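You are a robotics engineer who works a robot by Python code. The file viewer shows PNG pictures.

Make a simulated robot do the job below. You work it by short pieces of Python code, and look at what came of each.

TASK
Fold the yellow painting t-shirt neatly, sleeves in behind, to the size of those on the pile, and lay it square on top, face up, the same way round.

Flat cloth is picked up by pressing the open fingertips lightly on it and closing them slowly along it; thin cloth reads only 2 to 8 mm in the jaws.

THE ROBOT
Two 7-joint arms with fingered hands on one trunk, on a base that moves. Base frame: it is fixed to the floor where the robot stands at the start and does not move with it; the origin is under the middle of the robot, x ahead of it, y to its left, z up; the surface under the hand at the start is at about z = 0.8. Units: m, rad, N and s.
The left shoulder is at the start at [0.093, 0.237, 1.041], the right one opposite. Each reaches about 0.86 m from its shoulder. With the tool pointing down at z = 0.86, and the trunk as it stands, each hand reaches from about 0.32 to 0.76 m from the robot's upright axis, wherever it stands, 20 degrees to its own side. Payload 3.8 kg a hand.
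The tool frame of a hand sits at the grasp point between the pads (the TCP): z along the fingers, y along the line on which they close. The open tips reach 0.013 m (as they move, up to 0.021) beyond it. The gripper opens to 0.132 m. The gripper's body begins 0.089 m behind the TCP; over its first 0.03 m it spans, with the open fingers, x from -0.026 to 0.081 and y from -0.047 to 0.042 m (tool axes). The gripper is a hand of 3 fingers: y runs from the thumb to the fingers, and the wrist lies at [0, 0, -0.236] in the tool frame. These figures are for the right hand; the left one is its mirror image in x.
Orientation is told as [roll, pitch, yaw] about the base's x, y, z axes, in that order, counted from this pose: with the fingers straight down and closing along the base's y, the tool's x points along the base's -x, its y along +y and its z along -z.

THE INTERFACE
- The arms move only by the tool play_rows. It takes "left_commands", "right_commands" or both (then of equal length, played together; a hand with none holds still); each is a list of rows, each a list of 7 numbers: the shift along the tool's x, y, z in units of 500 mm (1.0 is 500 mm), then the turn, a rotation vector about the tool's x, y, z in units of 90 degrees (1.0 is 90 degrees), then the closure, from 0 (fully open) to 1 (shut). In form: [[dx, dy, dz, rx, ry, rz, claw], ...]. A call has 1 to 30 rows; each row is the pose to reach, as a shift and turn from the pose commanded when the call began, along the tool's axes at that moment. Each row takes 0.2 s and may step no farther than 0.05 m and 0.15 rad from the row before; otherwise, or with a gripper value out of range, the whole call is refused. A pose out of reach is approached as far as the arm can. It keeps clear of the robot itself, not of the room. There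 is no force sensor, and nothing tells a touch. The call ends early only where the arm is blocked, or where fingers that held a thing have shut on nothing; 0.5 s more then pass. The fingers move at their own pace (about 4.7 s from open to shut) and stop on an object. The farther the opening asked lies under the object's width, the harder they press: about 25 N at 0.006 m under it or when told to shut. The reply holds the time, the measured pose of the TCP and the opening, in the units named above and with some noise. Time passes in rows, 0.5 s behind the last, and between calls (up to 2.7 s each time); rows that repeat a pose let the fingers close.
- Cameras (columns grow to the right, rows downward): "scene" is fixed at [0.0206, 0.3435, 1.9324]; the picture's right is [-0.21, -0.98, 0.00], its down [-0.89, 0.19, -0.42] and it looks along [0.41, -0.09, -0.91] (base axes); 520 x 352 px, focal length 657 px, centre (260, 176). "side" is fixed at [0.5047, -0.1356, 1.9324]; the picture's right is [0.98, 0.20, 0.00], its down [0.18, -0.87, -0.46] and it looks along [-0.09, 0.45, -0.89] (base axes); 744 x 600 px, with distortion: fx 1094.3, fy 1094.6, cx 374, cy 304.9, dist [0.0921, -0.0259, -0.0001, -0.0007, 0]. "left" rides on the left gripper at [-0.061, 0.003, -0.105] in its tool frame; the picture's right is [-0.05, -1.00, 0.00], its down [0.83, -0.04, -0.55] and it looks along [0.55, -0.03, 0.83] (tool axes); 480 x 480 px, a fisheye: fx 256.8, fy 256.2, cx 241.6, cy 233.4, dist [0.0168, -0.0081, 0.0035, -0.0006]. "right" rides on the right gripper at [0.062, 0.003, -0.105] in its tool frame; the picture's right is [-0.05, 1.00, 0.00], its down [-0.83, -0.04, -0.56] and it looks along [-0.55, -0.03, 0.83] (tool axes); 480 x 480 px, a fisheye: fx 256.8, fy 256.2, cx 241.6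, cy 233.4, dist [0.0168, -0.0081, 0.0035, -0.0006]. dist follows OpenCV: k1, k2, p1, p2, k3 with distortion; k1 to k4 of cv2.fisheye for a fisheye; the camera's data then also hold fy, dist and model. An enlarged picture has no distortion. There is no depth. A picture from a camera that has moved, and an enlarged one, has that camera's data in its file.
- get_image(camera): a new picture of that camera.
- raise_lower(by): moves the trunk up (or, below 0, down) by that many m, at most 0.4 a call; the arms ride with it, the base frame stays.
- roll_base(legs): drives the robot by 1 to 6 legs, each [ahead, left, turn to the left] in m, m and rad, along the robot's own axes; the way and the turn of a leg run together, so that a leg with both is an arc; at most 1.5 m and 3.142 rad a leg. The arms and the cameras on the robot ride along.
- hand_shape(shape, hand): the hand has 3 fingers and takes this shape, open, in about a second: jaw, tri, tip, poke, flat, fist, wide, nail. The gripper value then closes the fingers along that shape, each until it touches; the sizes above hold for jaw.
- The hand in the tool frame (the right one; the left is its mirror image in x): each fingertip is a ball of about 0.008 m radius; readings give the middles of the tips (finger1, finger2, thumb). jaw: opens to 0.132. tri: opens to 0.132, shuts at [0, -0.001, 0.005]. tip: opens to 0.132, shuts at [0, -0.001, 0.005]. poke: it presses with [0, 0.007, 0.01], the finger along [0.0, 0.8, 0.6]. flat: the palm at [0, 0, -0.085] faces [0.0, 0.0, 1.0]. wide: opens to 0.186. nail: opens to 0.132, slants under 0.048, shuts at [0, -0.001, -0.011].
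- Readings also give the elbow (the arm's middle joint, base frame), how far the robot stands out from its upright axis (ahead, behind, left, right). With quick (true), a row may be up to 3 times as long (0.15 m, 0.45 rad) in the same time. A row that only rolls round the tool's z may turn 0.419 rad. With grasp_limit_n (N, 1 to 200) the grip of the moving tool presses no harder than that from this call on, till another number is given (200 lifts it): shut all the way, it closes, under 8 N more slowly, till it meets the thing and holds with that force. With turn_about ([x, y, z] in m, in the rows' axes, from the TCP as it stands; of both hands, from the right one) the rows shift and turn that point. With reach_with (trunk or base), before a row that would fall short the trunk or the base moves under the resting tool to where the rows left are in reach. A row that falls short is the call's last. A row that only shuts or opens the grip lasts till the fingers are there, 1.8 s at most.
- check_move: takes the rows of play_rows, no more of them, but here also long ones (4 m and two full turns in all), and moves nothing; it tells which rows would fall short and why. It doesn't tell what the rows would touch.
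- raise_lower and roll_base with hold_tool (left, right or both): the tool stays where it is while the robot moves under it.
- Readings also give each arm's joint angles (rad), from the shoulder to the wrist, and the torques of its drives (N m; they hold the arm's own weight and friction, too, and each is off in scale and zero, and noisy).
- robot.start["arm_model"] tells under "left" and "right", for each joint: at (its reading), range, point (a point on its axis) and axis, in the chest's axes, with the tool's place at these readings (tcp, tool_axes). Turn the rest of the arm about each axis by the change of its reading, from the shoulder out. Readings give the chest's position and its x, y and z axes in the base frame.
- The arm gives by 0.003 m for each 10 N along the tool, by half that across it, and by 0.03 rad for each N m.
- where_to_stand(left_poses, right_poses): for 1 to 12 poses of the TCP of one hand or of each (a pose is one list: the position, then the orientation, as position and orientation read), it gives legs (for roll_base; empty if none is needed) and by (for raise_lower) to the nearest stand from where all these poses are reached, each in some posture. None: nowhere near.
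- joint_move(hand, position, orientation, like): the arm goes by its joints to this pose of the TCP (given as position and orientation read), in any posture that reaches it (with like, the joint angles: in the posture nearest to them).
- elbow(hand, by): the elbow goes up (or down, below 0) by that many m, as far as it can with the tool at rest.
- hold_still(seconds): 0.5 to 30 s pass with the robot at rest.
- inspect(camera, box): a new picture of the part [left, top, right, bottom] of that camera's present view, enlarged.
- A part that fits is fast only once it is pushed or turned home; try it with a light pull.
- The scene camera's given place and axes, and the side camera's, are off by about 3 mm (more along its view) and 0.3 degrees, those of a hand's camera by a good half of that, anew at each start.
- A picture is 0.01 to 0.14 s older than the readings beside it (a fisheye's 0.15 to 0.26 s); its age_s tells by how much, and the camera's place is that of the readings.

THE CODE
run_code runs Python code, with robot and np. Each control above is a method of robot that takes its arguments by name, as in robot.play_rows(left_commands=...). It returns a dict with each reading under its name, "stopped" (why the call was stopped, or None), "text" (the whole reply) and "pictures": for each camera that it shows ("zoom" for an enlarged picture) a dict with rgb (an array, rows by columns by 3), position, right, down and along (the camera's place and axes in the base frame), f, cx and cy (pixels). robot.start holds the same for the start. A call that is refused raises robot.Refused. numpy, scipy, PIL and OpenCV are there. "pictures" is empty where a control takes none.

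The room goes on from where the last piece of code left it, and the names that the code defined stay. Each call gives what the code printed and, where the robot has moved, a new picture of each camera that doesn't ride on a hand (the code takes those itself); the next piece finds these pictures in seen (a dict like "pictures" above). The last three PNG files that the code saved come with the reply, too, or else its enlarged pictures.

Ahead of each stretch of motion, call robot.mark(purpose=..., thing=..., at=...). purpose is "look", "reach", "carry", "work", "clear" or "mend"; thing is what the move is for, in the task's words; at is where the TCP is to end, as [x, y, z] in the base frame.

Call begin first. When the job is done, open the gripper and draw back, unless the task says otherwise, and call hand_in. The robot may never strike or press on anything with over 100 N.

Request:
begin()

```text
The code runs in /workdir/runs/start0.
time: 0.0
left_position: [0.2989, 0.4519, 1.0481]
left_orientation: [0.0, -0.005, 0.002]
left_finger_gap: 0.1319
left_shape: jaw
left_fingertips: [[-0.0125, 0.0736, 0.0055], [0.0119, 0.0744, 0.005], [-0.0003, -0.0755, 0.0041]]
left_joint angles: [1.567, 2.419, -0.714, 2.004, -0.892, 1.765, -1.312]
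left_joint torques: [1.32, 8.63, 6.96, -2.82, -0.12, 0.08, 0.01]
left_elbow: [0.0133, 0.503, 1.207]
right_position: [0.4348, 0.0646, 1.0023]
right_orientation: [0.005, -0.004, 0.002]
right_finger_gap: 0.1319
right_shape: jaw
right_fingertips: [[0.012, 0.0743, 0.0045], [-0.0126, 0.074, 0.0057], [-0.0002, -0.0751, 0.0041]]
right_joint angles: [2.457, 0.614, -1.286, 1.543, 1.974, -1.695, -0.061]
right_joint torques: [9.92, 5.39, 4.69, -4.43, -0.1, 0.03, 0.05]
right_elbow: [0.3889, -0.2279, 1.1891]
trunk travel left (down, up): [-0.344, 0.137]
robot x, y, heading: [0.0011, 0.0011, -0.001]
stands out: [0.48, 0.28, 0.58, 0.31]
chest position: [0.0477, 0.0001, 1.0435]
chest axes: [[0.8702, 0.0, -0.4927], [0.0, 1.0, 0.0], [0.4927, 0.0, 0.8702]]
at 0 s; pictures: scene, side
```

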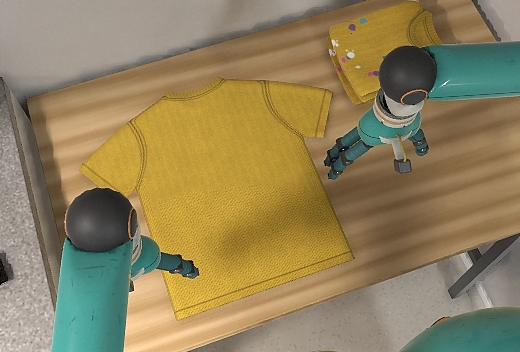

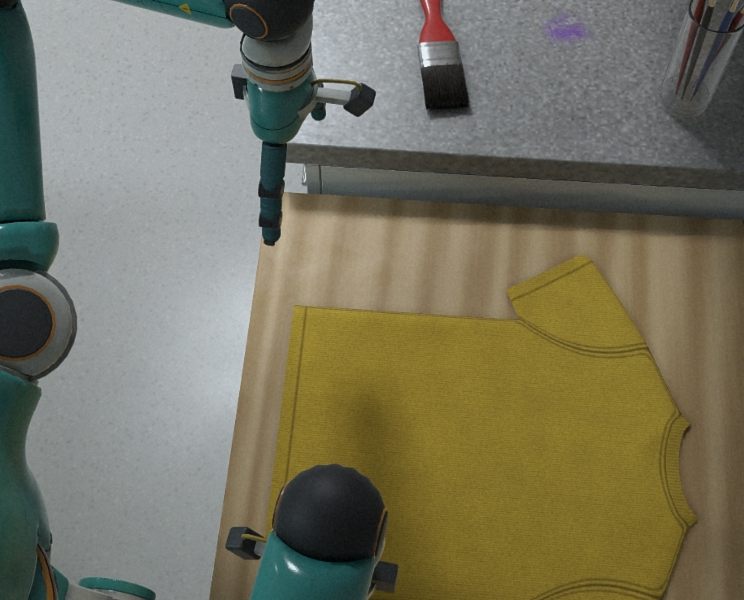

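```python
import numpy as np, cv2, json
from PIL import Image
print(robot.start.keys())
for k,v in robot.start['pictures'].items():
    print(k,{a:b for a,b in v.items() if a!='rgb'})
print(robot.start['arm_model'])
r=robot.inspect(camera='scene',box=[310,0,460,120])
z=r['pictures']['zoom']; print({a:b for a,b in z.items() if a!='rgb'}, z['rgb'].shape)
Image.fromarray(z['rgb']).save('pile.png')
for c in ['left','right']:
    r=robot.get_image(camera=c)
    p=r['pictures'][c]; print({a:b for a,b in p.items() if a!='rgb'})
    Image.fromarray(p['rgb']).save(c+'.png')
```

```text
dict_keys(['stopped', 'text', 'time', 'left_position', 'left_orientation', 'left_finger_gap', 'left_shape', 'left_fingertips', 'left_joint angles', 'left_joint torques', 'left_elbow', 'right_position', 'right_orientation', 'right_finger_gap', 'right_shape', 'right_fingertips', 'right_joint angles', 'right_joint torques', 'right_elbow', 'trunk travel left (down, up)', 'robot x, y, heading', 'stands out', 'chest position', 'chest axes', 'pictures', 'arm_model'])
scene {'position': array([0.0206, 0.3435, 1.9324]), 'right': array([-0.2061, -0.9785,  0.    ]), 'down': array([-0.889 ,  0.1873, -0.4179]), 'along': array([ 0.4089, -0.0861, -0.9085]), 'f': 656.8, 'cx': 260.0, 'cy': 176.0, 'age_s': 0.092}
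right {'position': array([0.3731, 0.0681, 1.1076]), 'right': array([0.0509, 0.9987, 0.0062]), 'down': array([ 0.8286, -0.0457,  0.558 ]), 'along': array([ 0.5575, -0.0233, -0.8299]), 'f': 256.8, 'cx': 241.6, 'cy': 233.4, 'fy': 256.2, 'dist': array([ 0.0168, -0.0081,  0.0035, -0.0006]), 'model': 'fisheye', 'age_s': 0.24}
left {'position': array([0.3604, 0.455 , 1.1531]), 'right': array([ 5.380e-02, -9.986e-01, -8.000e-04]), 'down': array([-0.8337, -0.0453,  0.5503]), 'along': array([-0.5496, -0.0288, -0.8349]), 'f': 256.8, 'cx': 241.6, 'cy': 233.4, 'fy': 256.2, 'dist': array([ 0.0168, -0.0081,  0.0035, -0.0006]), 'model': 'fisheye', 'age_s': 0.185}
side {'position': array([ 0.5047, -0.1356,  1.9324]), 'right': array([0.9789, 0.2044, 0.    ]), 'down': array([ 0.181 , -0.8672, -0.4639]), 'along': array([-0.0948,  0.4542, -0.8859]), 'f': 1094.3, 'cx': 374.0, 'cy': 304.9, 'fy': 1094.6, 'dist': array([ 0.0921, -0.0259, -0.0001, -0.0007,  0.    ]), 'model': 'radial', 'age_s': 0.081}
{'left': {'at': [1.56818, 2.41833, -0.71419, 2.00364, -0.89204, 1.76383, -1.31319], 'range': [[-1.15192, 2.96706], [-0.40143, 2.56563], [-2.56563, 2.56563], [0.03491, 2.51327], [-2.86234, 2.86234], [-2.00713, 2.00713], [-3.00197, 3.00197]], 'point': [[0.02, 0.1739, 0.0], [0.0404, 0.2369, 0.0194], [-0.01, 0.3157, 0.044], [-0.1109, 0.5028, 0.1255], [-0.0486, 0.5023, 0.2034], [0.0987, 0.452, 0.3327], [0.1261, 0.452, 0.285]], 'axis': [[0.0, -0.9553, -0.2955], [0.0027, -0.2955, 0.9553], [0.5206, -0.8152, -0.2536], [0.6434, 0.5699, -0.5111], [-0.7279, 0.2485, -0.6391], [0.2193, 0.9674, 0.1264], [-0.498, -0.0005, 0.8672]], 'slides': [False, False, False, False, False, False, False], 'tcp': [0.2164, 0.4521, 0.1277], 'tool_axes': [[-0.8672, -0.0018, -0.498], [-0.0018, 1.0, -0.0005], [0.498, 0.0005, -0.8672]]},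 'right': {'at': [2.45655, 0.61505, -1.28613, 1.54357, 1.97362, -1.69506, -0.06056], 'range': [[-1.15192, 2.96706], [-0.40143, 2.56563], [-2.56563, 2.56563], [0.03491, 2.51327], [-2.86234, 2.86234], [-2.00713, 2.00713], [-3.00197, 3.00197]], 'point': [[0.02, -0.1739, 0.0], [0.0329, -0.2322, 0.0346], [0.0911, -0.2398, 0.1115], [0.226, -0.2281, 0.2944], [0.2425, -0.137, 0.3313], [0.2399, 0.0633, 0.36], [0.2672, 0.0636, 0.3123]], 'axis': [[0.0, -0.9553, 0.2955], [0.7744, -0.187, -0.6044], [0.6015, -0.0784, 0.795], [-0.7983, -0.0956, 0.5946], [-0.013, 0.9898, 0.1417], [0.8668, -0.0595, 0.495], [0.4962, 0.0055, -0.8682]], 'slides': [False, False, False, False, False, False, False], 'tcp': [0.3572, 0.0646, 0.1548], 'tool_axes': [[-0.8682, -0.0011, -0.4962], [-0.0037, 1.0, 0.0042], [0.4962, 0.0055, -0.8682]]}}
{'position': array([0.0206, 0.3435, 1.9324]), 'right': array([-0.2061, -0.9785,  0.    ]), 'down': array([-0.889 ,  0.1873, -0.4179]), 'along': array([ 0.4089, -0.0861, -0.9085]), 'f': 1926.7, 'cx': -106.7, 'cy': 516.3, 'age_s': 0.092} (352, 520, 3)
{'position': array([0.3604, 0.455 , 1.1531]), 'right': array([ 5.380e-02, -9.986e-01, -8.000e-04]), 'down': array([-0.8337, -0.0453,  0.5503]), 'along': array([-0.5496, -0.0288, -0.8349]), 'f': 256.8, 'cx': 241.6, 'cy': 233.4, 'fy': 256.2, 'dist': array([ 0.0168, -0.0081,  0.0035, -0.0006]), 'model': 'fisheye', 'age_s': 0.185}
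{'position': array([0.3731, 0.0681, 1.1076]), 'right': array([0.0509, 0.9987, 0.0062]), 'down': array([ 0.8286, -0.0457,  0.558 ]), 'along': array([ 0.5575, -0.0233, -0.8299]), 'f': 256.8, 'cx': 241.6, 'cy': 233.4, 'fy': 256.2, 'dist': array([ 0.0168, -0.0081,  0.0035, -0.0006]), 'model': 'fisheye', 'age_s': 0.24}
at 0 s; pictures: pile.png, left.png, right.png
```

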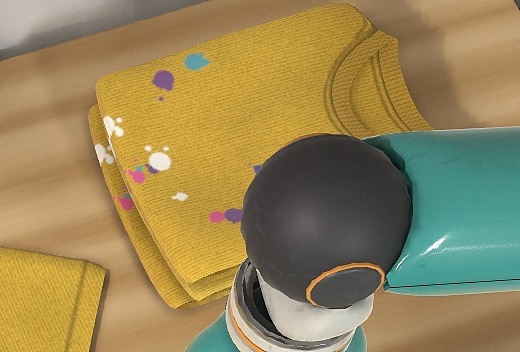

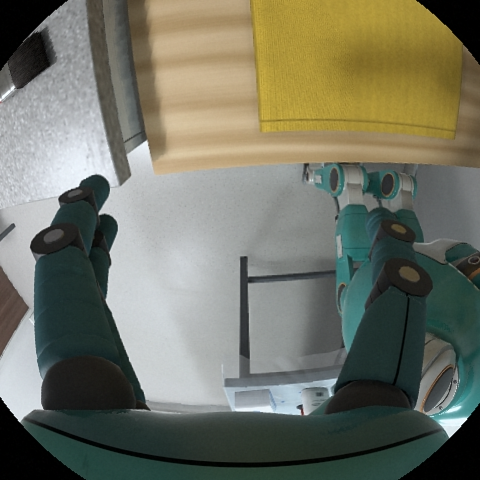

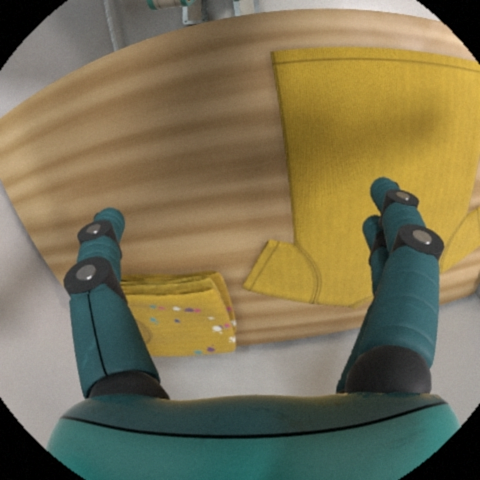

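```python
def proj(p,P):
    P=np.asarray(P,float); d=P-np.array(p['position'])
    x=d@np.array(p['right']); y=d@np.array(p['down']); z=d@np.array(p['along'])
    f=p['f']; fy=p.get('fy',f)
    m=p.get('model')
    if m=='fisheye':
        r=np.hypot(x,y); th=np.arctan2(r,z); k=p['dist']
        td=th*(1+k[0]*th**2+k[1]*th**4+k[2]*th**6+k[3]*th**8)
        s=td/np.maximum(r,1e-9); u=x*s; v=y*s
    else:
        u=x/z; v=y/z
        if m=='radial':
            k1,k2,p1,p2,k3=p['dist']; r2=u*u+v*v
            c=1+k1*r2+k2*r2**2+k3*r2**3
            u,v=u*c+2*p1*u*v+p2*(r2+2*u*u), v*c+p1*(r2+2*v*v)+2*p2*u*v
    return np.stack([u*f+p['cx'],v*fy+p['cy']],-1)
def ray(p,uv):
    f=p['f']; fy=p.get('fy',f); K=np.array([[f,0,p['cx']],[0,fy,p['cy']],[0,0,1]])
    pt=np.array(uv,float).reshape(1,1,2); m=p.get('model')
    if m=='fisheye':
        u=(uv[0]-p['cx'])/f; v=(uv[1]-p['cy'])/fy; td=np.hypot(u,v); th=td;k=p['dist']
        for _ in range(20): th=td/(1+k[0]*th**2+k[1]*th**4+k[2]*th**6+k[3]*th**8)
        a=np.array([np.sin(th)*u/max(td,1e-9),np.sin(th)*v/max(td,1e-9),np.cos(th)])
    else:
        D=np.array(p['dist']) if m=='radial' else np.zeros(5)
        q=cv2.undistortPoints(pt,K,D).ravel(); a=np.array([q[0],q[1],1])
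    d=a[0]*np.array(p['right'])+a[1]*np.array(p['down'])+a[2]*np.array(p['along'])
    return np.array(p['position']),d/np.linalg.norm(d)
def onz(p,uv,z=0.8):
    o,d=ray(p,uv); return o+d*(z-o[2])/d[2]
def tri(*pairs):
    A=np.zeros((3,3));b=np.zeros(3);rs=[]
    for p,uv in pairs:
        o,d=ray(p,uv);M=np.eye(3)-np.outer(d,d);A+=M;b+=M@o;rs.append((o,M))
    X=np.linalg.solve(A,b); return X,[np.linalg.norm(M@(X-o)) for o,M in rs]
def ortho(p,z=0.8,x=(0.2,1.05),y=(-0.55,0.65),s=800,grid=0.1,lab=True):
    # image up=+x, left=+y
    H=int((x[1]-x[0])*s);W=int((y[1]-y[0])*s)
    X=x[1]-(np.arange(H)+.5)/s;Y=y[1]-(np.arange(W)+.5)/s
    G=np.stack([np.repeat(X[:,None],W,1),np.repeat(Y[None],H,0),np.full((H,W),z)],-1)
    uv=proj(p,G).astype(np.float32)-0.5*0
    im=cv2.remap(np.ascontiguousarray(p['rgb']),uv[...,0]-0.5,uv[...,1]-0.5,cv2.INTER_CUBIC)
    if grid:
        ov=im.copy()
        for gx in np.arange(np.ceil(x[0]/grid-1e-6)*grid,x[1],grid):
            r=int((x[1]-gx)*s);cv2.line(ov,(0,r),(W,r),(0,0,255),1)
            if lab: cv2.putText(im,'%.2f'%gx,(2,r-2),0,0.4,(255,255,255),1);cv2.putText(ov,'%.2f'%gx,(2,r-2),0,0.4,(255,255,255),1)
        for gy in np.arange(np.ceil(y[0]/grid-1e-6)*grid,y[1],grid):
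            c=int((y[1]-gy)*s);cv2.line(ov,(c,0),(c,H),(0,0,255),1)
            if lab: cv2.putText(im,'%.2f'%gy,(c+2,12),0,0.4,(255,255,255),1);cv2.putText(ov,'%.2f'%gy,(c+2,12),0,0.4,(255,255,255),1)
        im=cv2.addWeighted(im,0.7,ov,0.3,0)
    return im
def save(im,n): Image.fromarray(im).save(n)
P0=robot.start['pictures']
save(ortho(P0['scene']),'o_scene.png');save(ortho(P0['side']),'o_side.png');save(ortho(P0['right']),'o_right.png')
```

```text
at 0 s; pictures: o_scene.png, o_side.png, o_right.png
```

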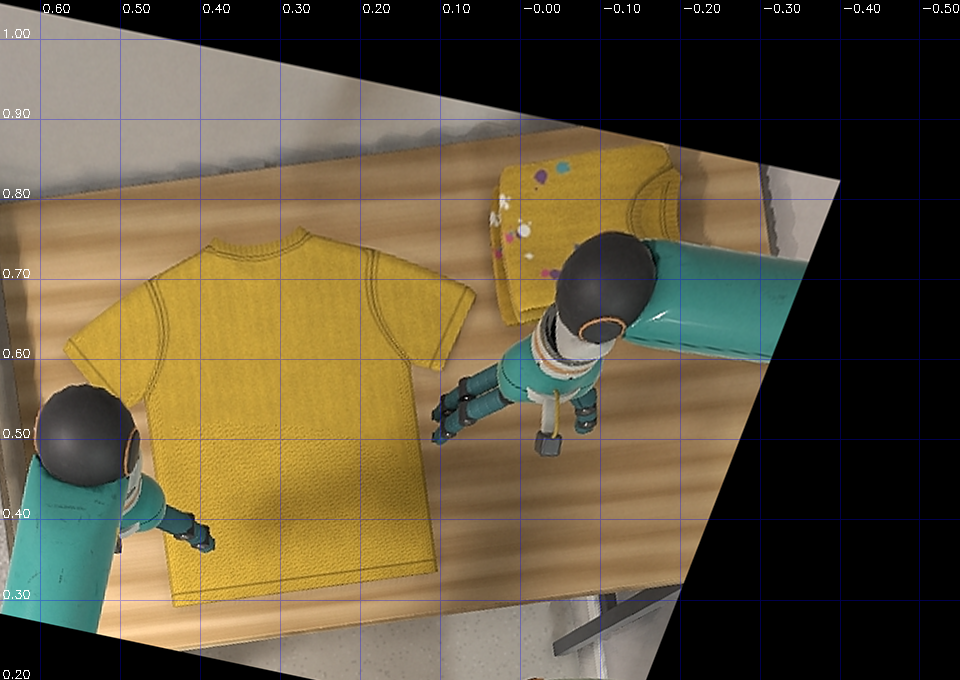

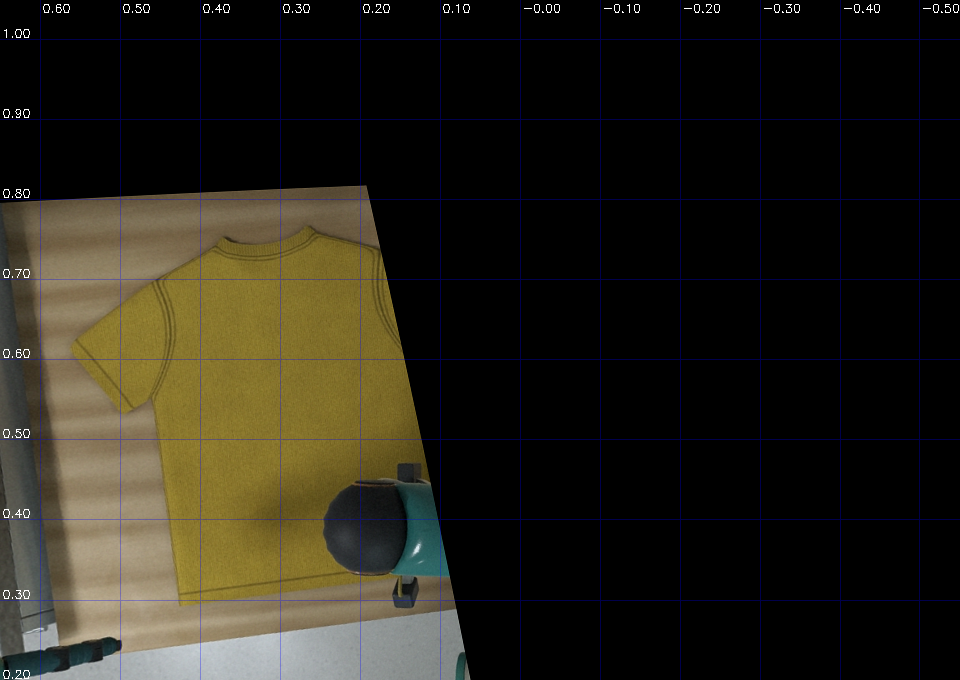

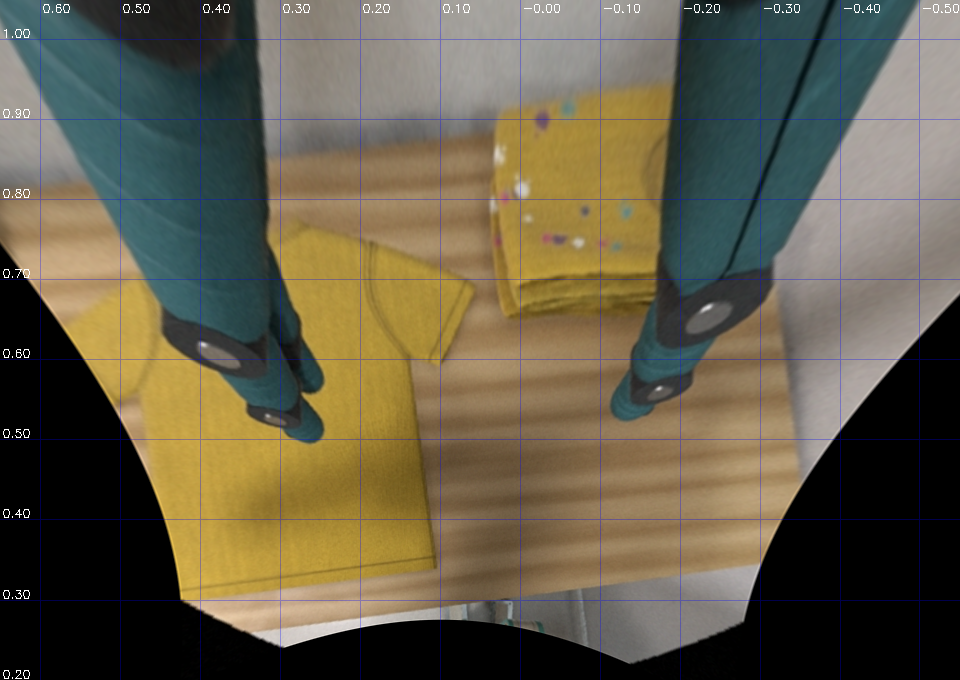

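```python
def zoom(cam,box,name=None):
    z=robot.inspect(camera=cam,box=box)['pictures']['zoom']
    if name: save(z['rgb'],name)
    return z
zr=zoom('right',[100,240,260,380],'zr.png')
zc=zoom('side',[620,380,744,560],'zc.png')
zs=zoom('scene',[140,50,350,170],'zs.png')
print({a:b for a,b in zr.items() if a!='rgb'})
```

```text
{'position': array([0.3731, 0.0681, 1.1076]), 'right': array([0.0509, 0.9987, 0.0062]), 'down': array([ 0.8286, -0.0457,  0.558 ]), 'along': array([ 0.5575, -0.0233, -0.8299]), 'f': 616.9, 'cx': 430.3, 'cy': 8.3, 'age_s': 0.24}
at 0 s; pictures: zr.png, zc.png, zs.png
```

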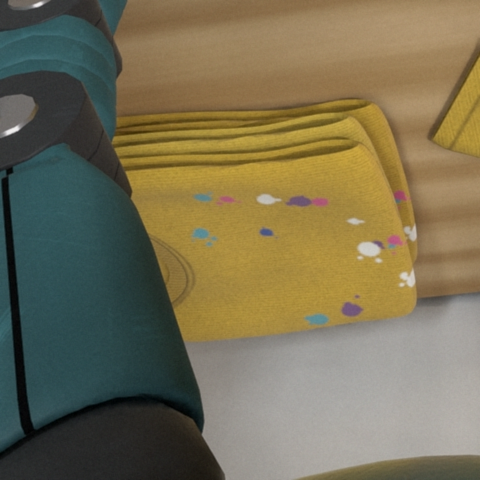

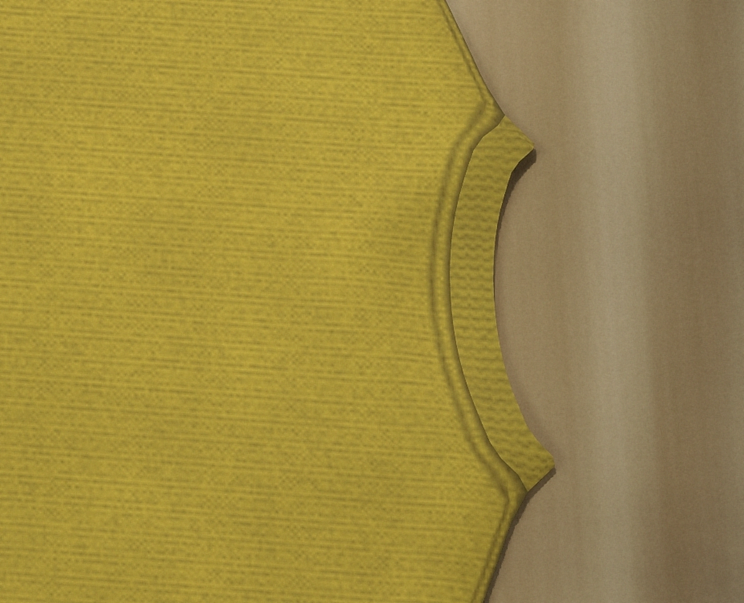

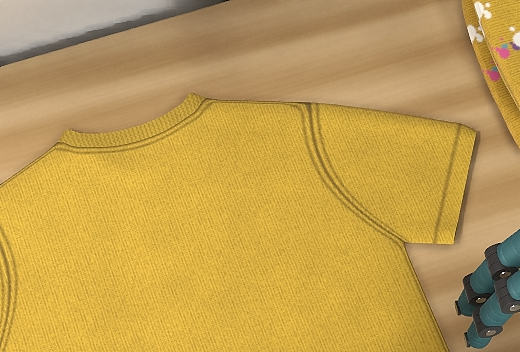

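```python
zp=z
for a,b in [((163,79),(351,309)),((196,61),(317,319)),((160,161),(368,249)),((180,197),(355,221)),((217,217),(320,202))]:
    print(tri((zp,a),(zr,b)))
S=P0['scene'];D=P0['side'];R=P0['right'];L=P0['left']
z1=zoom('scene',[150,270,230,340],'z1.png')
z2=zoom('side',[260,280,340,345],'z2.png')
z3=zoom('left',[230,100,300,170],'z3.png')
```

```text
(array([ 0.78212295, -0.00525935,  0.86786818]), [np.float64(0.0012242227224452946), np.float64(0.0012242227224453866)])
(array([ 0.7907817 , -0.03040138,  0.86942508]), [np.float64(0.0009152892686249832), np.float64(0.0009152892686249261)])
(array([0.72053556, 0.01299797, 0.86390242]), [np.float64(0.0013447595036494937), np.float64(0.001344759503649487)])
(array([0.68832553, 0.00859611, 0.8667185 ]), [np.float64(0.001215844340507935), np.float64(0.0012158443405079194)])
(array([ 0.66630278, -0.00957422,  0.86954914]), [np.float64(0.0007689872173014557), np.float64(0.0007689872173014652)])
at 0 s; pictures: z1.png, z2.png, z3.png
```

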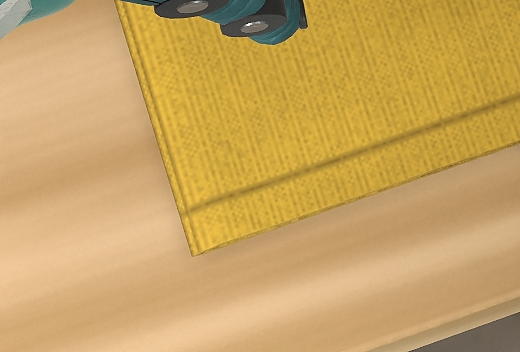

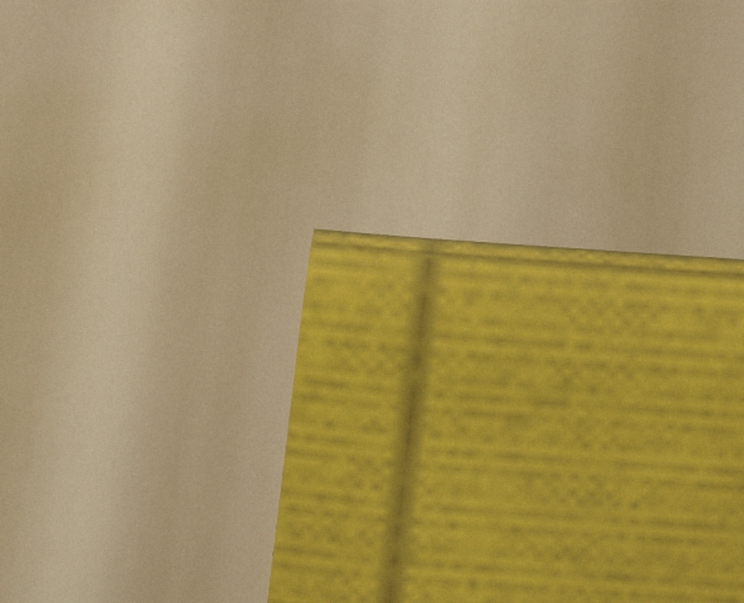

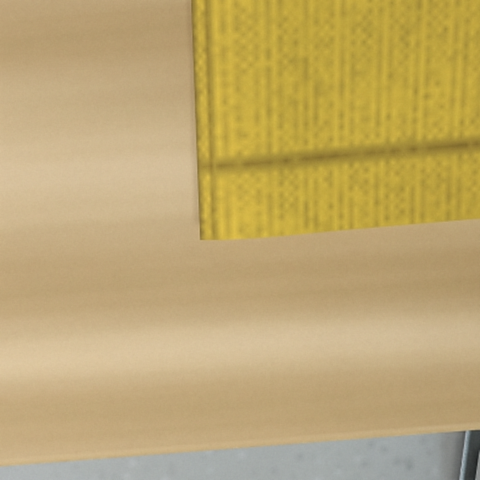

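```python
print(tri((z1,(192,256)),(z2,(314,230))))
print(tri((z1,(192,256)),(z3,(200,240))))
print(tri((z2,(314,230)),(z3,(200,240))))
print(tri((z1,(192,256)),(z2,(314,230)),(z3,(200,240))))
print('collar R',tri((zs,(194,93)),(zc,(555,466))))
print('collar L',tri((zs,(68,130)),(zc,(535,150))))
z4=zoom('scene',[320,225,390,285],'z4.png')
z5=zoom('right',[245,25,305,85],'z5.png')
a=ortho(zp,0.867,x=(0.58,0.9),y=(-0.25,0.1),s=1600,grid=0.05);b=ortho(zr,0.867,x=(0.58,0.9),y=(-0.25,0.1),s=1600,grid=0.05)
save(np.hstack([a,b]),'o_pile.png')
```

```text
(array([0.29156443, 0.43267501, 0.79040061]), [np.float64(0.0023971332794722167), np.float64(0.0023971332794721556)])
(array([0.29295759, 0.43025664, 0.79756507]), [np.float64(0.0038097102084170527), np.float64(0.0038097102084169916)])
(array([0.29296303, 0.4267165 , 0.79826378]), [np.float64(0.0014305593001298176), np.float64(0.001430559300129856)])
(array([0.29226688, 0.42968757, 0.79503383]), [np.float64(0.004323123186813061), np.float64(0.0018206434019176654), np.float64(0.0035579786990184606)])
collar R (array([0.7721183 , 0.27125932, 0.78860547]), [np.float64(0.001981229764391026), np.float64(0.0019812297643908568)])
collar L (array([0.75872989, 0.37888345, 0.78684269]), [np.float64(0.0024594092640176693), np.float64(0.002459409264017832)])
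at 0 s; pictures: z4.png, z5.png, o_pile.png
```

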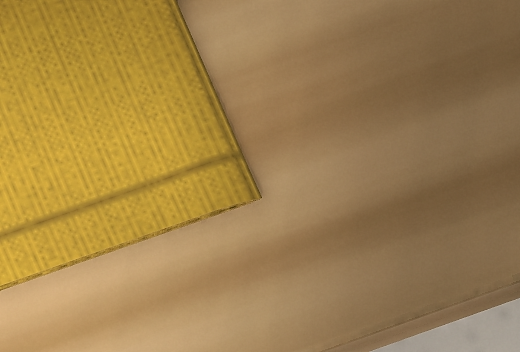

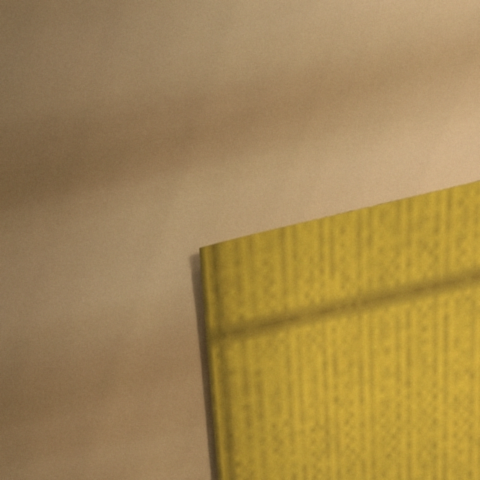

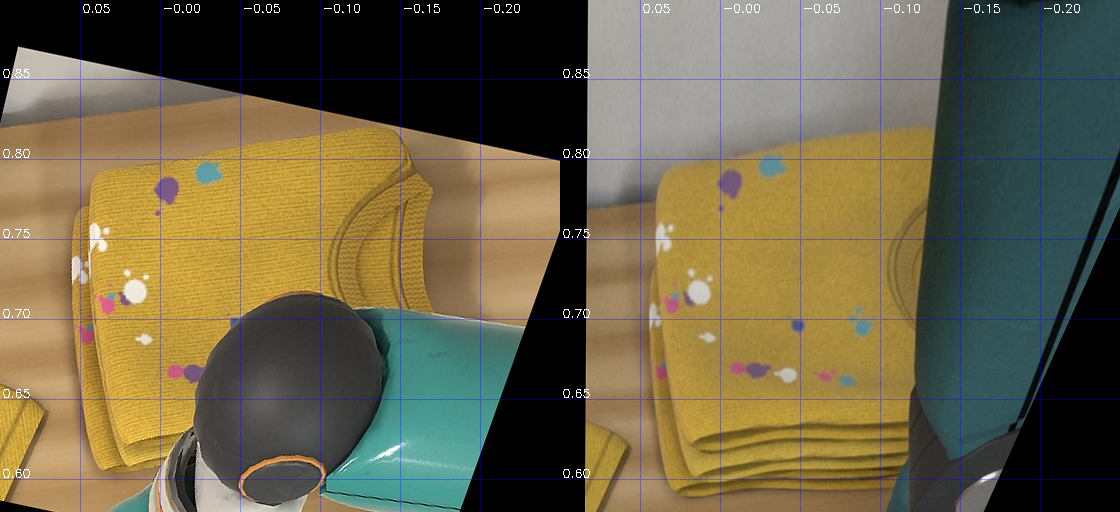

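```python
print('HR',tri((z4,(261,198)),(z5,(200,247))))
ZT=0.797
for n,p,uv in [('HL scene',z1,(192,256)),('HL side',z2,(314,230)),('HL left',z3,(200,240)),('HR scene',z4,(261,198)),('HR right',z5,(200,247)),
  ('colR scene',zs,(194,93)),('colR side',zc,(555,466)),('colL scene',zs,(68,130)),('colL side',zc,(535,150)),
  ('cuffR top',zs,(479,133)),('cuffR bot',zs,(455,244)),('pitR',zs,(405,242)),('shR',zs,(308,103)),
  ('cuffL top',D,(584,255)),('cuffL bot',D,(507,289)),('pitL',D,(519,320)),('shL',D,(648,346)),
  ('table corner side',D,(284,192)),('table corner left',L,(155,174))]:
    print(n,onz(p,uv,ZT).round(4))
print('foot',onz(S,(452,295),0.02), 'wheels',onz(L,(330,180),0.1),onz(L,(395,183),0.1),onz(L,(305,172),0.1), 'behind',onz(L,(243,257),0.02))
print('counter corner',tri((L,(130,178)),(D,(262,160))))
print('brush',tri((L,(45,47)),(D,(447,108))))
zl=zoom('left',[60,80,420,440],'zl.png')
zr2=zoom('right',[80,0,300,120],'zr2.png')
save(ortho(L,0.0,x=(-1,0.6),y=(-0.5,1.3),s=450,grid=0.2),'floor.png')
```

```text
HR (array([0.33756089, 0.1030006 , 0.79519595]), [np.float64(0.0015584560414501304), np.float64(0.0015584560414500976)])
HL scene [0.2917 0.4339 0.797 ]
HL side [0.2913 0.4275 0.797 ]
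HL left [0.2942 0.4266 0.797 ]
HR scene [0.336  0.1022 0.797 ]
HR right [0.3388 0.104  0.797 ]
colR scene [0.7684 0.273  0.797 ]
colR side [0.7687 0.2667 0.797 ]
colL scene [0.7544 0.3802 0.797 ]
colL side [0.7547 0.3723 0.797 ]
cuffR top [0.6824 0.0524 0.797 ]
cuffR bot [0.5871 0.0968 0.797 ]
pitR [0.5969 0.135  0.797 ]
shR [0.7394 0.1829 0.797 ]
cuffL top [0.6153 0.5638 0.797 ]
cuffL bot [0.5324 0.4993 0.797 ]
pitL [0.5521 0.4616 0.797 ]
shL [0.7005 0.4586 0.797 ]
table corner side [0.2422 0.5779 0.797 ]
table corner left [0.2265 0.5792 0.797 ]
foot [ 0.38508335 -0.31365814  0.02      ] wheels [-0.02153399  0.034913    0.1       ] [ 0.00448418 -0.31696538  0.1       ] [0.00494603 0.15846388 0.1       ] behind [-0.5447063   0.39944458  0.02      ]
counter corner (array([0.1931988 , 0.651814  , 0.74087207]), [np.float64(0.0050826653767756125), np.float64(0.005082665376775545)])
brush (array([0.42409471, 0.67072728, 0.89723624]), [np.float64(0.002066880268403417), np.float64(0.002066880268403526)])
at 0 s; pictures: zl.png, zr2.png, floor.png
```

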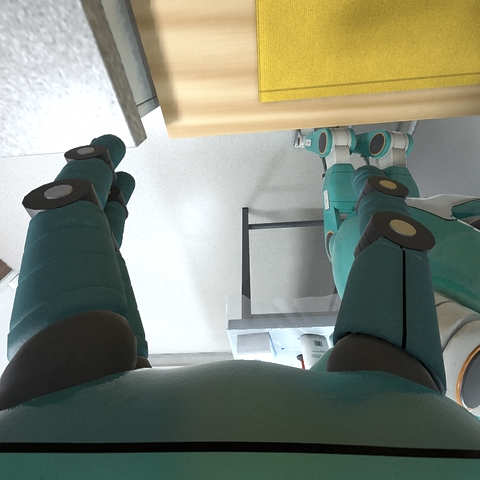

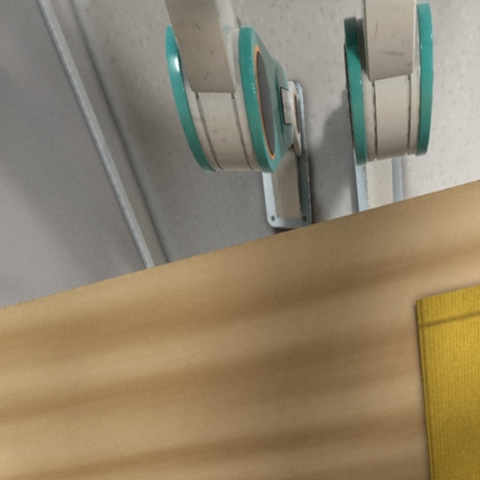

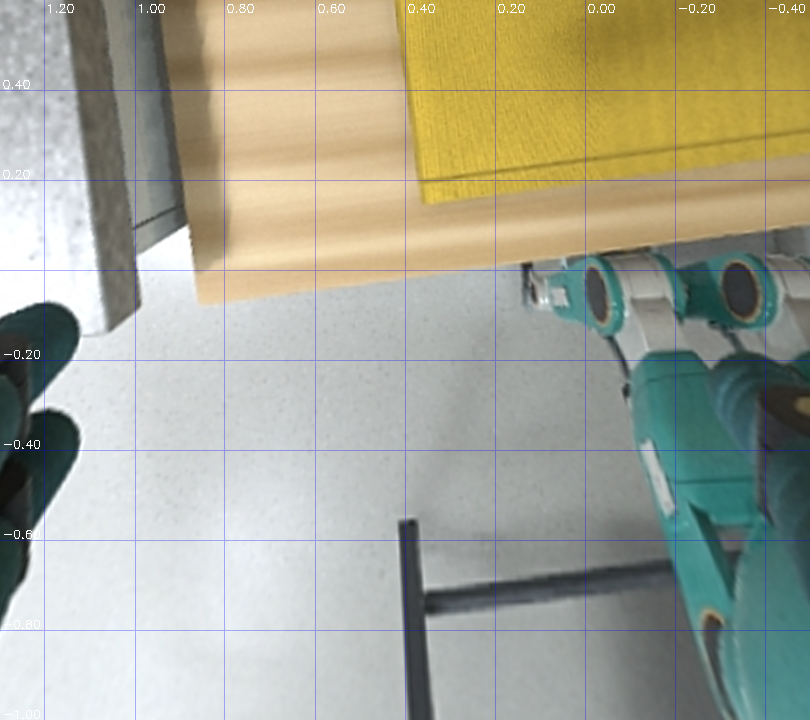

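```python
from scipy.spatial.transform import Rotation as Ro, Slerp
R0=np.diag([-1.,1,-1])
def Rm(rpy): return Ro.from_euler('xyz',rpy).as_matrix()@R0
def rpy(R): return Ro.from_matrix(R@R0).as_euler('xyz')
TH=np.radians(7.4); O=np.array([0.3155,0.266])
U=np.array([np.cos(TH),np.sin(TH),0]);V=np.array([-np.sin(TH),np.cos(TH),0]);Z=np.array([0,0,1.])
def W(a,b,z): return np.array([O[0],O[1],0])+a*U+b*V+z*Z
def AB(P): d=np.array(P)-np.array([O[0],O[1],0]); return np.array([d@U,d@V,P[2]])
def pose(a,b,z,yaw=0,pitch=0,roll=0): return list(W(a,b,z))+[np.radians(roll),np.radians(pitch),TH+np.radians(yaw)]
print('counter edge',[AB(onz(D,uv,0.89)).round(3) for uv in [(290,148),(500,160),(740,170)]],'glass',AB(onz(D,(690,110),0.89)))
print('table edge',AB(onz(D,(284,192),0.795)),AB(onz(D,(215,560),0.795)))
Lp=[pose(0.315,0.215,0.81,30),pose(0.315,-0.03,0.82,-30),pose(0.03,-0.14,0.81),pose(0.03,-0.04,0.82),pose(0.40,0.06,0.82),pose(0.03,0.06,0.84)]
Rp=[pose(0.03,0.14,0.81),pose(0.03,0.04,0.82),pose(0.315,-0.215,0.81,-30),pose(0.315,0.03,0.82,30),pose(0.40,-0.06,0.82),pose(0.03,-0.06,0.84)]
r=robot.where_to_stand(left_poses=Lp,right_poses=Rp);print(r['text'])
```

```text
counter edge [array([-0.019,  0.319,  0.89 ]), array([0.224, 0.321, 0.89 ]), array([0.496, 0.326, 0.89 ])] glass [0.44413131 0.40743308 0.89      ]
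table edge [-0.0328408   0.32007344  0.795     ] [-0.05149652 -0.13965031  0.795     ]
legs: None
by: None
at 0 s; pictures: scene, side
```

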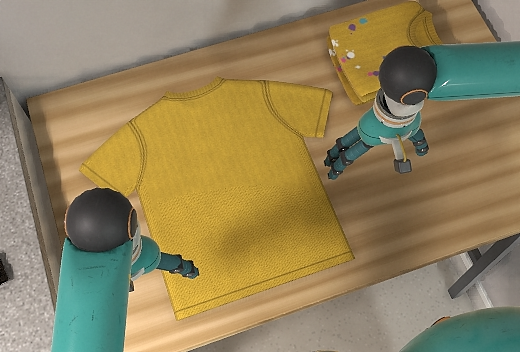

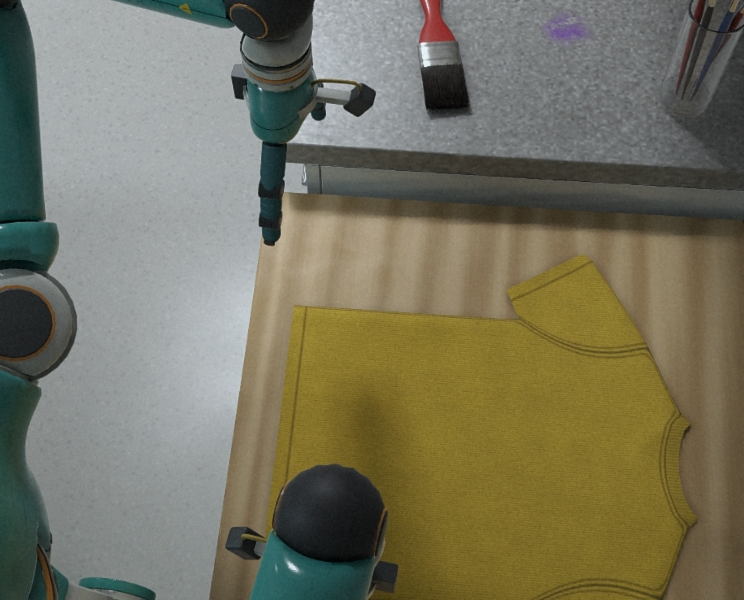

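```python
from scipy.optimize import least_squares
AM=robot.start['arm_model']
def fk(h,q,full=False):
    m=AM[h];T=np.eye(4);pts=[]
    for i in range(7):
        ax=np.array(m['axis'][i]);ax/=np.linalg.norm(ax);p=np.array(m['point'][i])
        pts.append(T[:3,:3]@p+T[:3,3])
        Rr=Ro.from_rotvec(ax*(q[i]-m['at'][i])).as_matrix();A=np.eye(4);A[:3,:3]=Rr;A[:3,3]=p-Rr@p;T=T@A
    P=T[:3,:3]@np.array(m['tcp'])+T[:3,3];Rt=T[:3,:3]@np.array(m['tool_axes']).T
    return (P,Rt,np.array(pts)) if full else (P,Rt)
st=robot.start
C0=np.array(st['chest position']);CA=np.array(st['chest axes']).T
for h in ['left','right']:
    P,Rt,pts=fk(h,st[h+'_joint angles'],True);print(h,C0+CA@P,(CA@Rt).round(3));print((C0+pts@CA.T).round(3))
```

```text
left [0.29844144 0.45236179 1.04787774] [[-1.    -0.003  0.004]
 [-0.003  1.     0.001]
 [-0.004  0.001 -1.   ]]
[[0.065 0.174 1.034]
 [0.092 0.237 1.04 ]
 [0.061 0.316 1.087]
 [0.013 0.503 1.208]
 [0.106 0.502 1.245]
 [0.298 0.452 1.284]
 [0.298 0.452 1.229]]
right [0.43453641 0.06511088 1.00230778] [[-1.    -0.002  0.004]
 [-0.002  1.     0.006]
 [-0.004  0.006 -1.   ]]
[[ 0.065 -0.174  1.034]
 [ 0.093 -0.232  1.057]
 [ 0.182 -0.24   1.096]
 [ 0.389 -0.228  1.188]
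 [ 0.422 -0.137  1.212]
 [ 0.434  0.064  1.239]
 [ 0.434  0.064  1.184]]
at 0 s; pictures: none, as the robot has not moved
```

```python
def wts(Lp,Rp):
    k={}
    if Lp:k['left_poses']=Lp
    if Rp:k['right_poses']=Rp
    r=robot.where_to_stand(**k);print(r['text'].split('at ')[0].replace('\n',' | '))
wts(Lp[0:2],Rp[0:2]);wts(Lp[2:4],Rp[2:4]);wts(Lp[4:],Rp[4:]);wts(Lp[:4],Rp[:4])
```

```text
legs: [[0.075, 0.225, 0.0]] | by: 0.0
legs: [[0.075, 0.15, 0.0], [0.0, 0.0, 0.524]] | by: 0.0
legs: [[0.225, 0.0, 0.0], [0.0, 0.0, 0.524]] | by: 0.1
legs: [[0.075, 0.3, 0.0], [0.0, 0.0, -0.262]] | by: -0.1
at 0 s; pictures: scene, side
```

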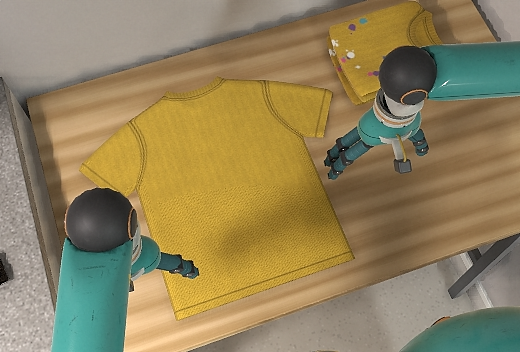

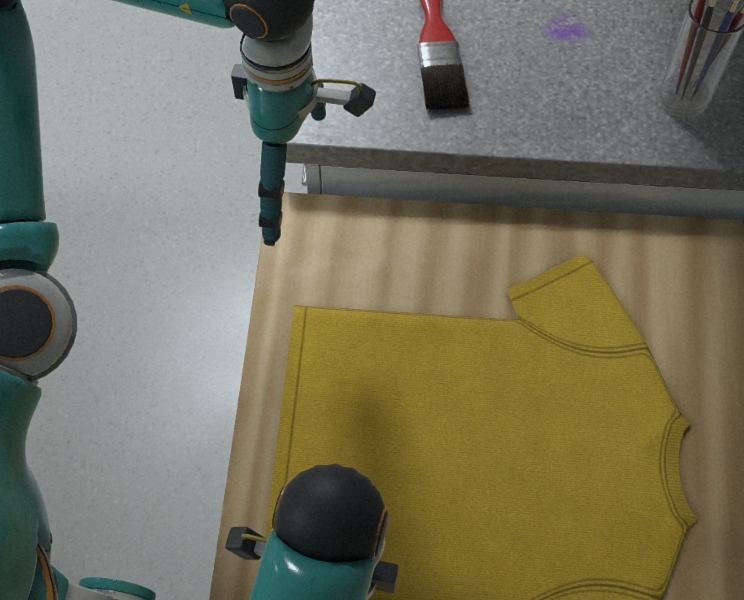

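```python
def ony(p,uv,y):
    o,d=ray(p,uv); return o+d*(y-o[1])/d[1]
zl2=zoom('left',[290,150,450,310],'zl2.png')
zd=zoom('side',[0,380,272,600],'zd.png')
for uv in [(345,165),(350,205),(340,250),(380,170),(430,243),(470,245)]:
    print(uv,ony(L,uv,0.12).round(3),ony(L,uv,0.0).round(3))
```

```text
(345, 165) [0.148 0.12  0.414] [0.072 0.    0.149]
(350, 205) [0.058 0.12  0.515] [-0.051  0.     0.286]
(340, 250) [-0.091  0.12   0.537] [-0.253  0.     0.317]
(380, 170) [0.208 0.12  0.622] [0.153 0.    0.432]
(430, 243) [0.164 0.12  0.859] [0.094 0.    0.753]
(470, 245) [0.216 0.12  0.937] [ 0.164 -0.     0.86 ]
at 0 s; pictures: zl2.png, zd.png
```

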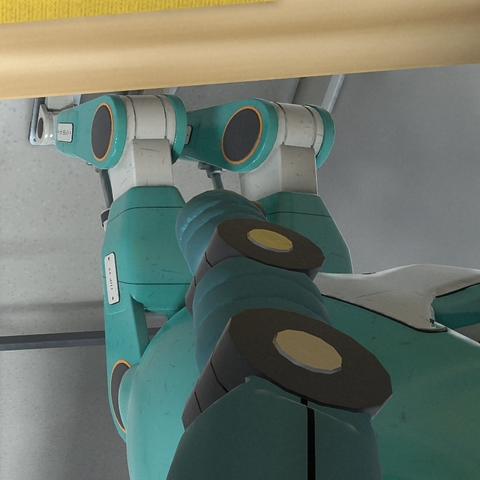

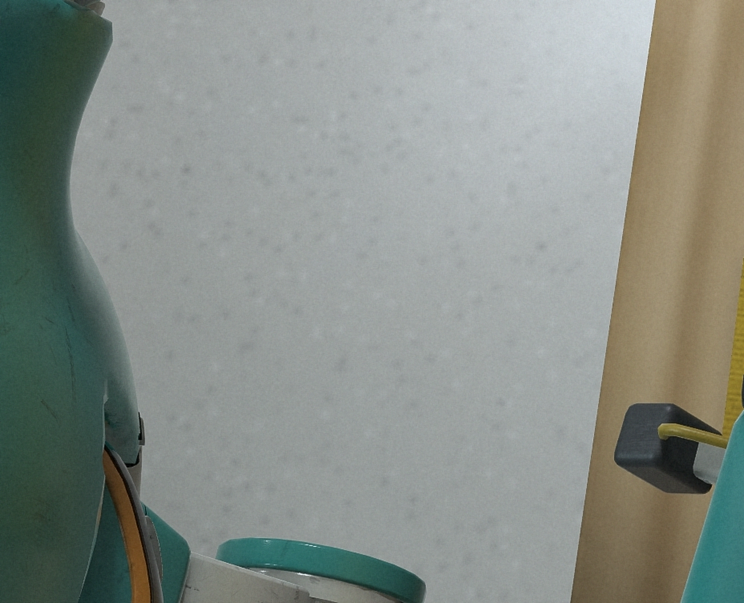

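```python
CMD={h:(np.array(st[h+'_position']),Rm(st[h+'_orientation'])) for h in ['left','right']}
CLAW={'left':0.,'right':0.}
def claw(g): return float(np.clip(1-g/0.132,0,1))
def torow(h,P,R,c,base=None):
    P0_,R0_=base or CMD[h]
    d=R0_.T@(np.array(P)-P0_)/0.5; rv=Ro.from_matrix(R0_.T@R).as_rotvec()/(np.pi/2)
    return [float(x) for x in d]+[float(x) for x in rv]+[float(c)]
def PR(a,b,z,yaw=0,pitch=0,roll=0):
    # roll about the shirt's long axis, pitch about its cross axis, applied after yaw
    R=Ro.from_euler('z',TH).as_matrix()@Ro.from_euler('x',roll,degrees=True).as_matrix()@Ro.from_euler('y',pitch,degrees=True).as_matrix()@Ro.from_euler('z',yaw,degrees=True).as_matrix()@R0
    return W(a,b,z),R
def virt(stand,PRs):
    x,y,hd=stand;Rz=Ro.from_euler('z',-hd).as_matrix()
    return [(Rz@(P-np.array([x,y,0])),Rz@R) for P,R in PRs]
def chk(Ls,Rs,stand=None,c=0.8):
    k={}
    if stand is not None: Ls=virt(stand,Ls);Rs=virt(stand,Rs)
    if Ls:k['left_commands']=[torow('left',P,R,c) for P,R in Ls]
    if Rs:k['right_commands']=[torow('right',P,R,c) for P,R in Rs]
    r=robot.check_move(**k);print(r['text'][:900]);return r
for d in [0.275,0.30]:
    s=list(W(-d,0,0)[:2])+[TH];print(d,s)
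    Ls=[PR(0.31,0.215,0.9,30),PR(0.31,0.215,0.81,30),PR(0.31,0.09,0.92,0),PR(0.31,-0.035,0.82,-30),PR(0.31,-0.05,0.86,-30),PR(0.03,-0.14,0.88),PR(0.03,-0.14,0.81),PR(0.03,-0.04,0.82),PR(0.03,-0.02,0.88),PR(0.39,0.065,0.88),PR(0.39,0.065,0.82),PR(0.2,0.065,1.0),PR(0.04,0.065,0.84)]
    Rs=[PR(0.03,0.14,0.9),PR(0.03,0.14,0.81),PR(0.03,0.09,0.86),PR(0.03,0.04,0.82),PR(0.03,0.0,0.86),PR(0.1,-0.35,0.9),PR(0.31,-0.215,0.81,-30),PR(0.31,0.035,0.82,30),PR(0.31,0.035,0.88,30),PR(0.39,-0.065,0.88),PR(0.39,-0.065,0.82),PR(0.2,-0.065,1.0),PR(0.04,-0.065,0.84)]
    r=chk(Ls,Rs,s)
```

```text
0.275 [np.float64(0.04279043034465013), np.float64(0.23058121094117023), np.float64(0.1291543646475804)]
every row is in reach
left fingertips at the last pose, as now bent (base frame): [[0.327, 0.139, 0.835], [0.303, 0.139, 0.835], [0.315, -0.01, 0.836]]
right fingertips at the last pose, as now bent (base frame): [[0.303, 0.009, 0.835], [0.327, 0.009, 0.835], [0.315, -0.14, 0.836]]
0.3 [np.float64(0.017998651285072886), np.float64(0.22736132102673118), np.float64(0.1291543646475804)]
every row is in reach
left fingertips at the last pose, as now bent (base frame): [[0.352, 0.139, 0.835], [0.328, 0.139, 0.835], [0.34, -0.01, 0.836]]
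right fingertips at the last pose, as now bent (base frame): [[0.328, 0.009, 0.835], [0.352, 0.009, 0.835], [0.34, -0.14, 0.836]]
at 0 s; pictures: scene, side
```

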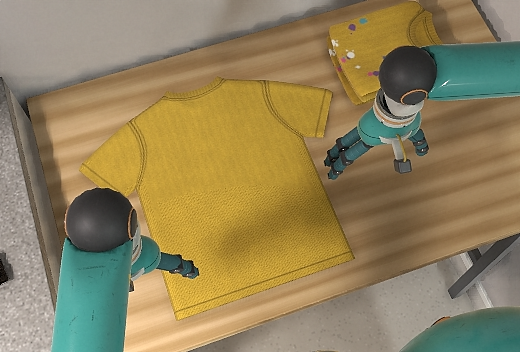

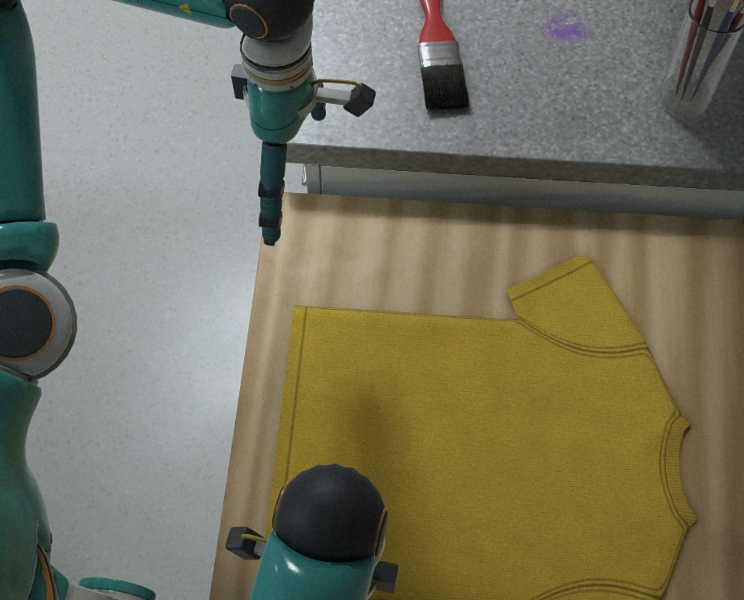

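```python
robot.mark(purpose='reach',thing='yellow painting t-shirt',at=[0.266,0.716,1.048])
r=robot.roll_base(legs=[[0.042,0.226,0.130]]);print(r['text'])
last=r
def sync(r):
    for h in ['left','right']: CMD[h]=(np.array(r[h+'_position']),Rm(r[h+'_orientation']))
sync(r)
```

```text
time: 2.9
left_position: [0.2656, 0.7115, 1.0479]
left_orientation: [0.0, -0.005, 0.133]
left_finger_gap: 0.1319
left_shape: jaw
left_fingertips: [[-0.0125, 0.0736, 0.0055], [0.0119, 0.0744, 0.005], [-0.0003, -0.0755, 0.0041]]
left_joint angles: [1.567, 2.419, -0.714, 2.004, -0.892, 1.765, -1.312]
left_joint torques: [1.16, 8.11, 6.88, -2.69, -0.1, 0.07, 0.0]
left_elbow: [-0.0249, 0.7241, 1.207]
right_position: [0.4504, 0.3448, 1.0024]
right_orientation: [0.005, -0.003, 0.131]
right_finger_gap: 0.1319
right_shape: jaw
right_fingertips: [[0.012, 0.0743, 0.0045], [-0.0126, 0.074, 0.0057], [-0.0002, -0.0751, 0.0041]]
right_joint angles: [2.457, 0.614, -1.286, 1.543, 1.974, -1.695, -0.061]
right_joint torques: [9.72, 5.48, 4.59, -4.6, -0.11, -0.04, 0.04]
right_elbow: [0.4441, 0.048, 1.189]
trunk travel left (down, up): [-0.344, 0.137]
robot x, y, heading: [0.0257, 0.2239, 0.133]
stands out: [0.48, 0.28, 0.58, 0.31]
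chest position: [0.0749, 0.2305, 1.0437]
chest axes: [[0.8628, 0.1129, -0.4928], [-0.1299, 0.9915, -0.0003], [0.4886, 0.0643, 0.8701]]
at 3 s; pictures: scene, side
```

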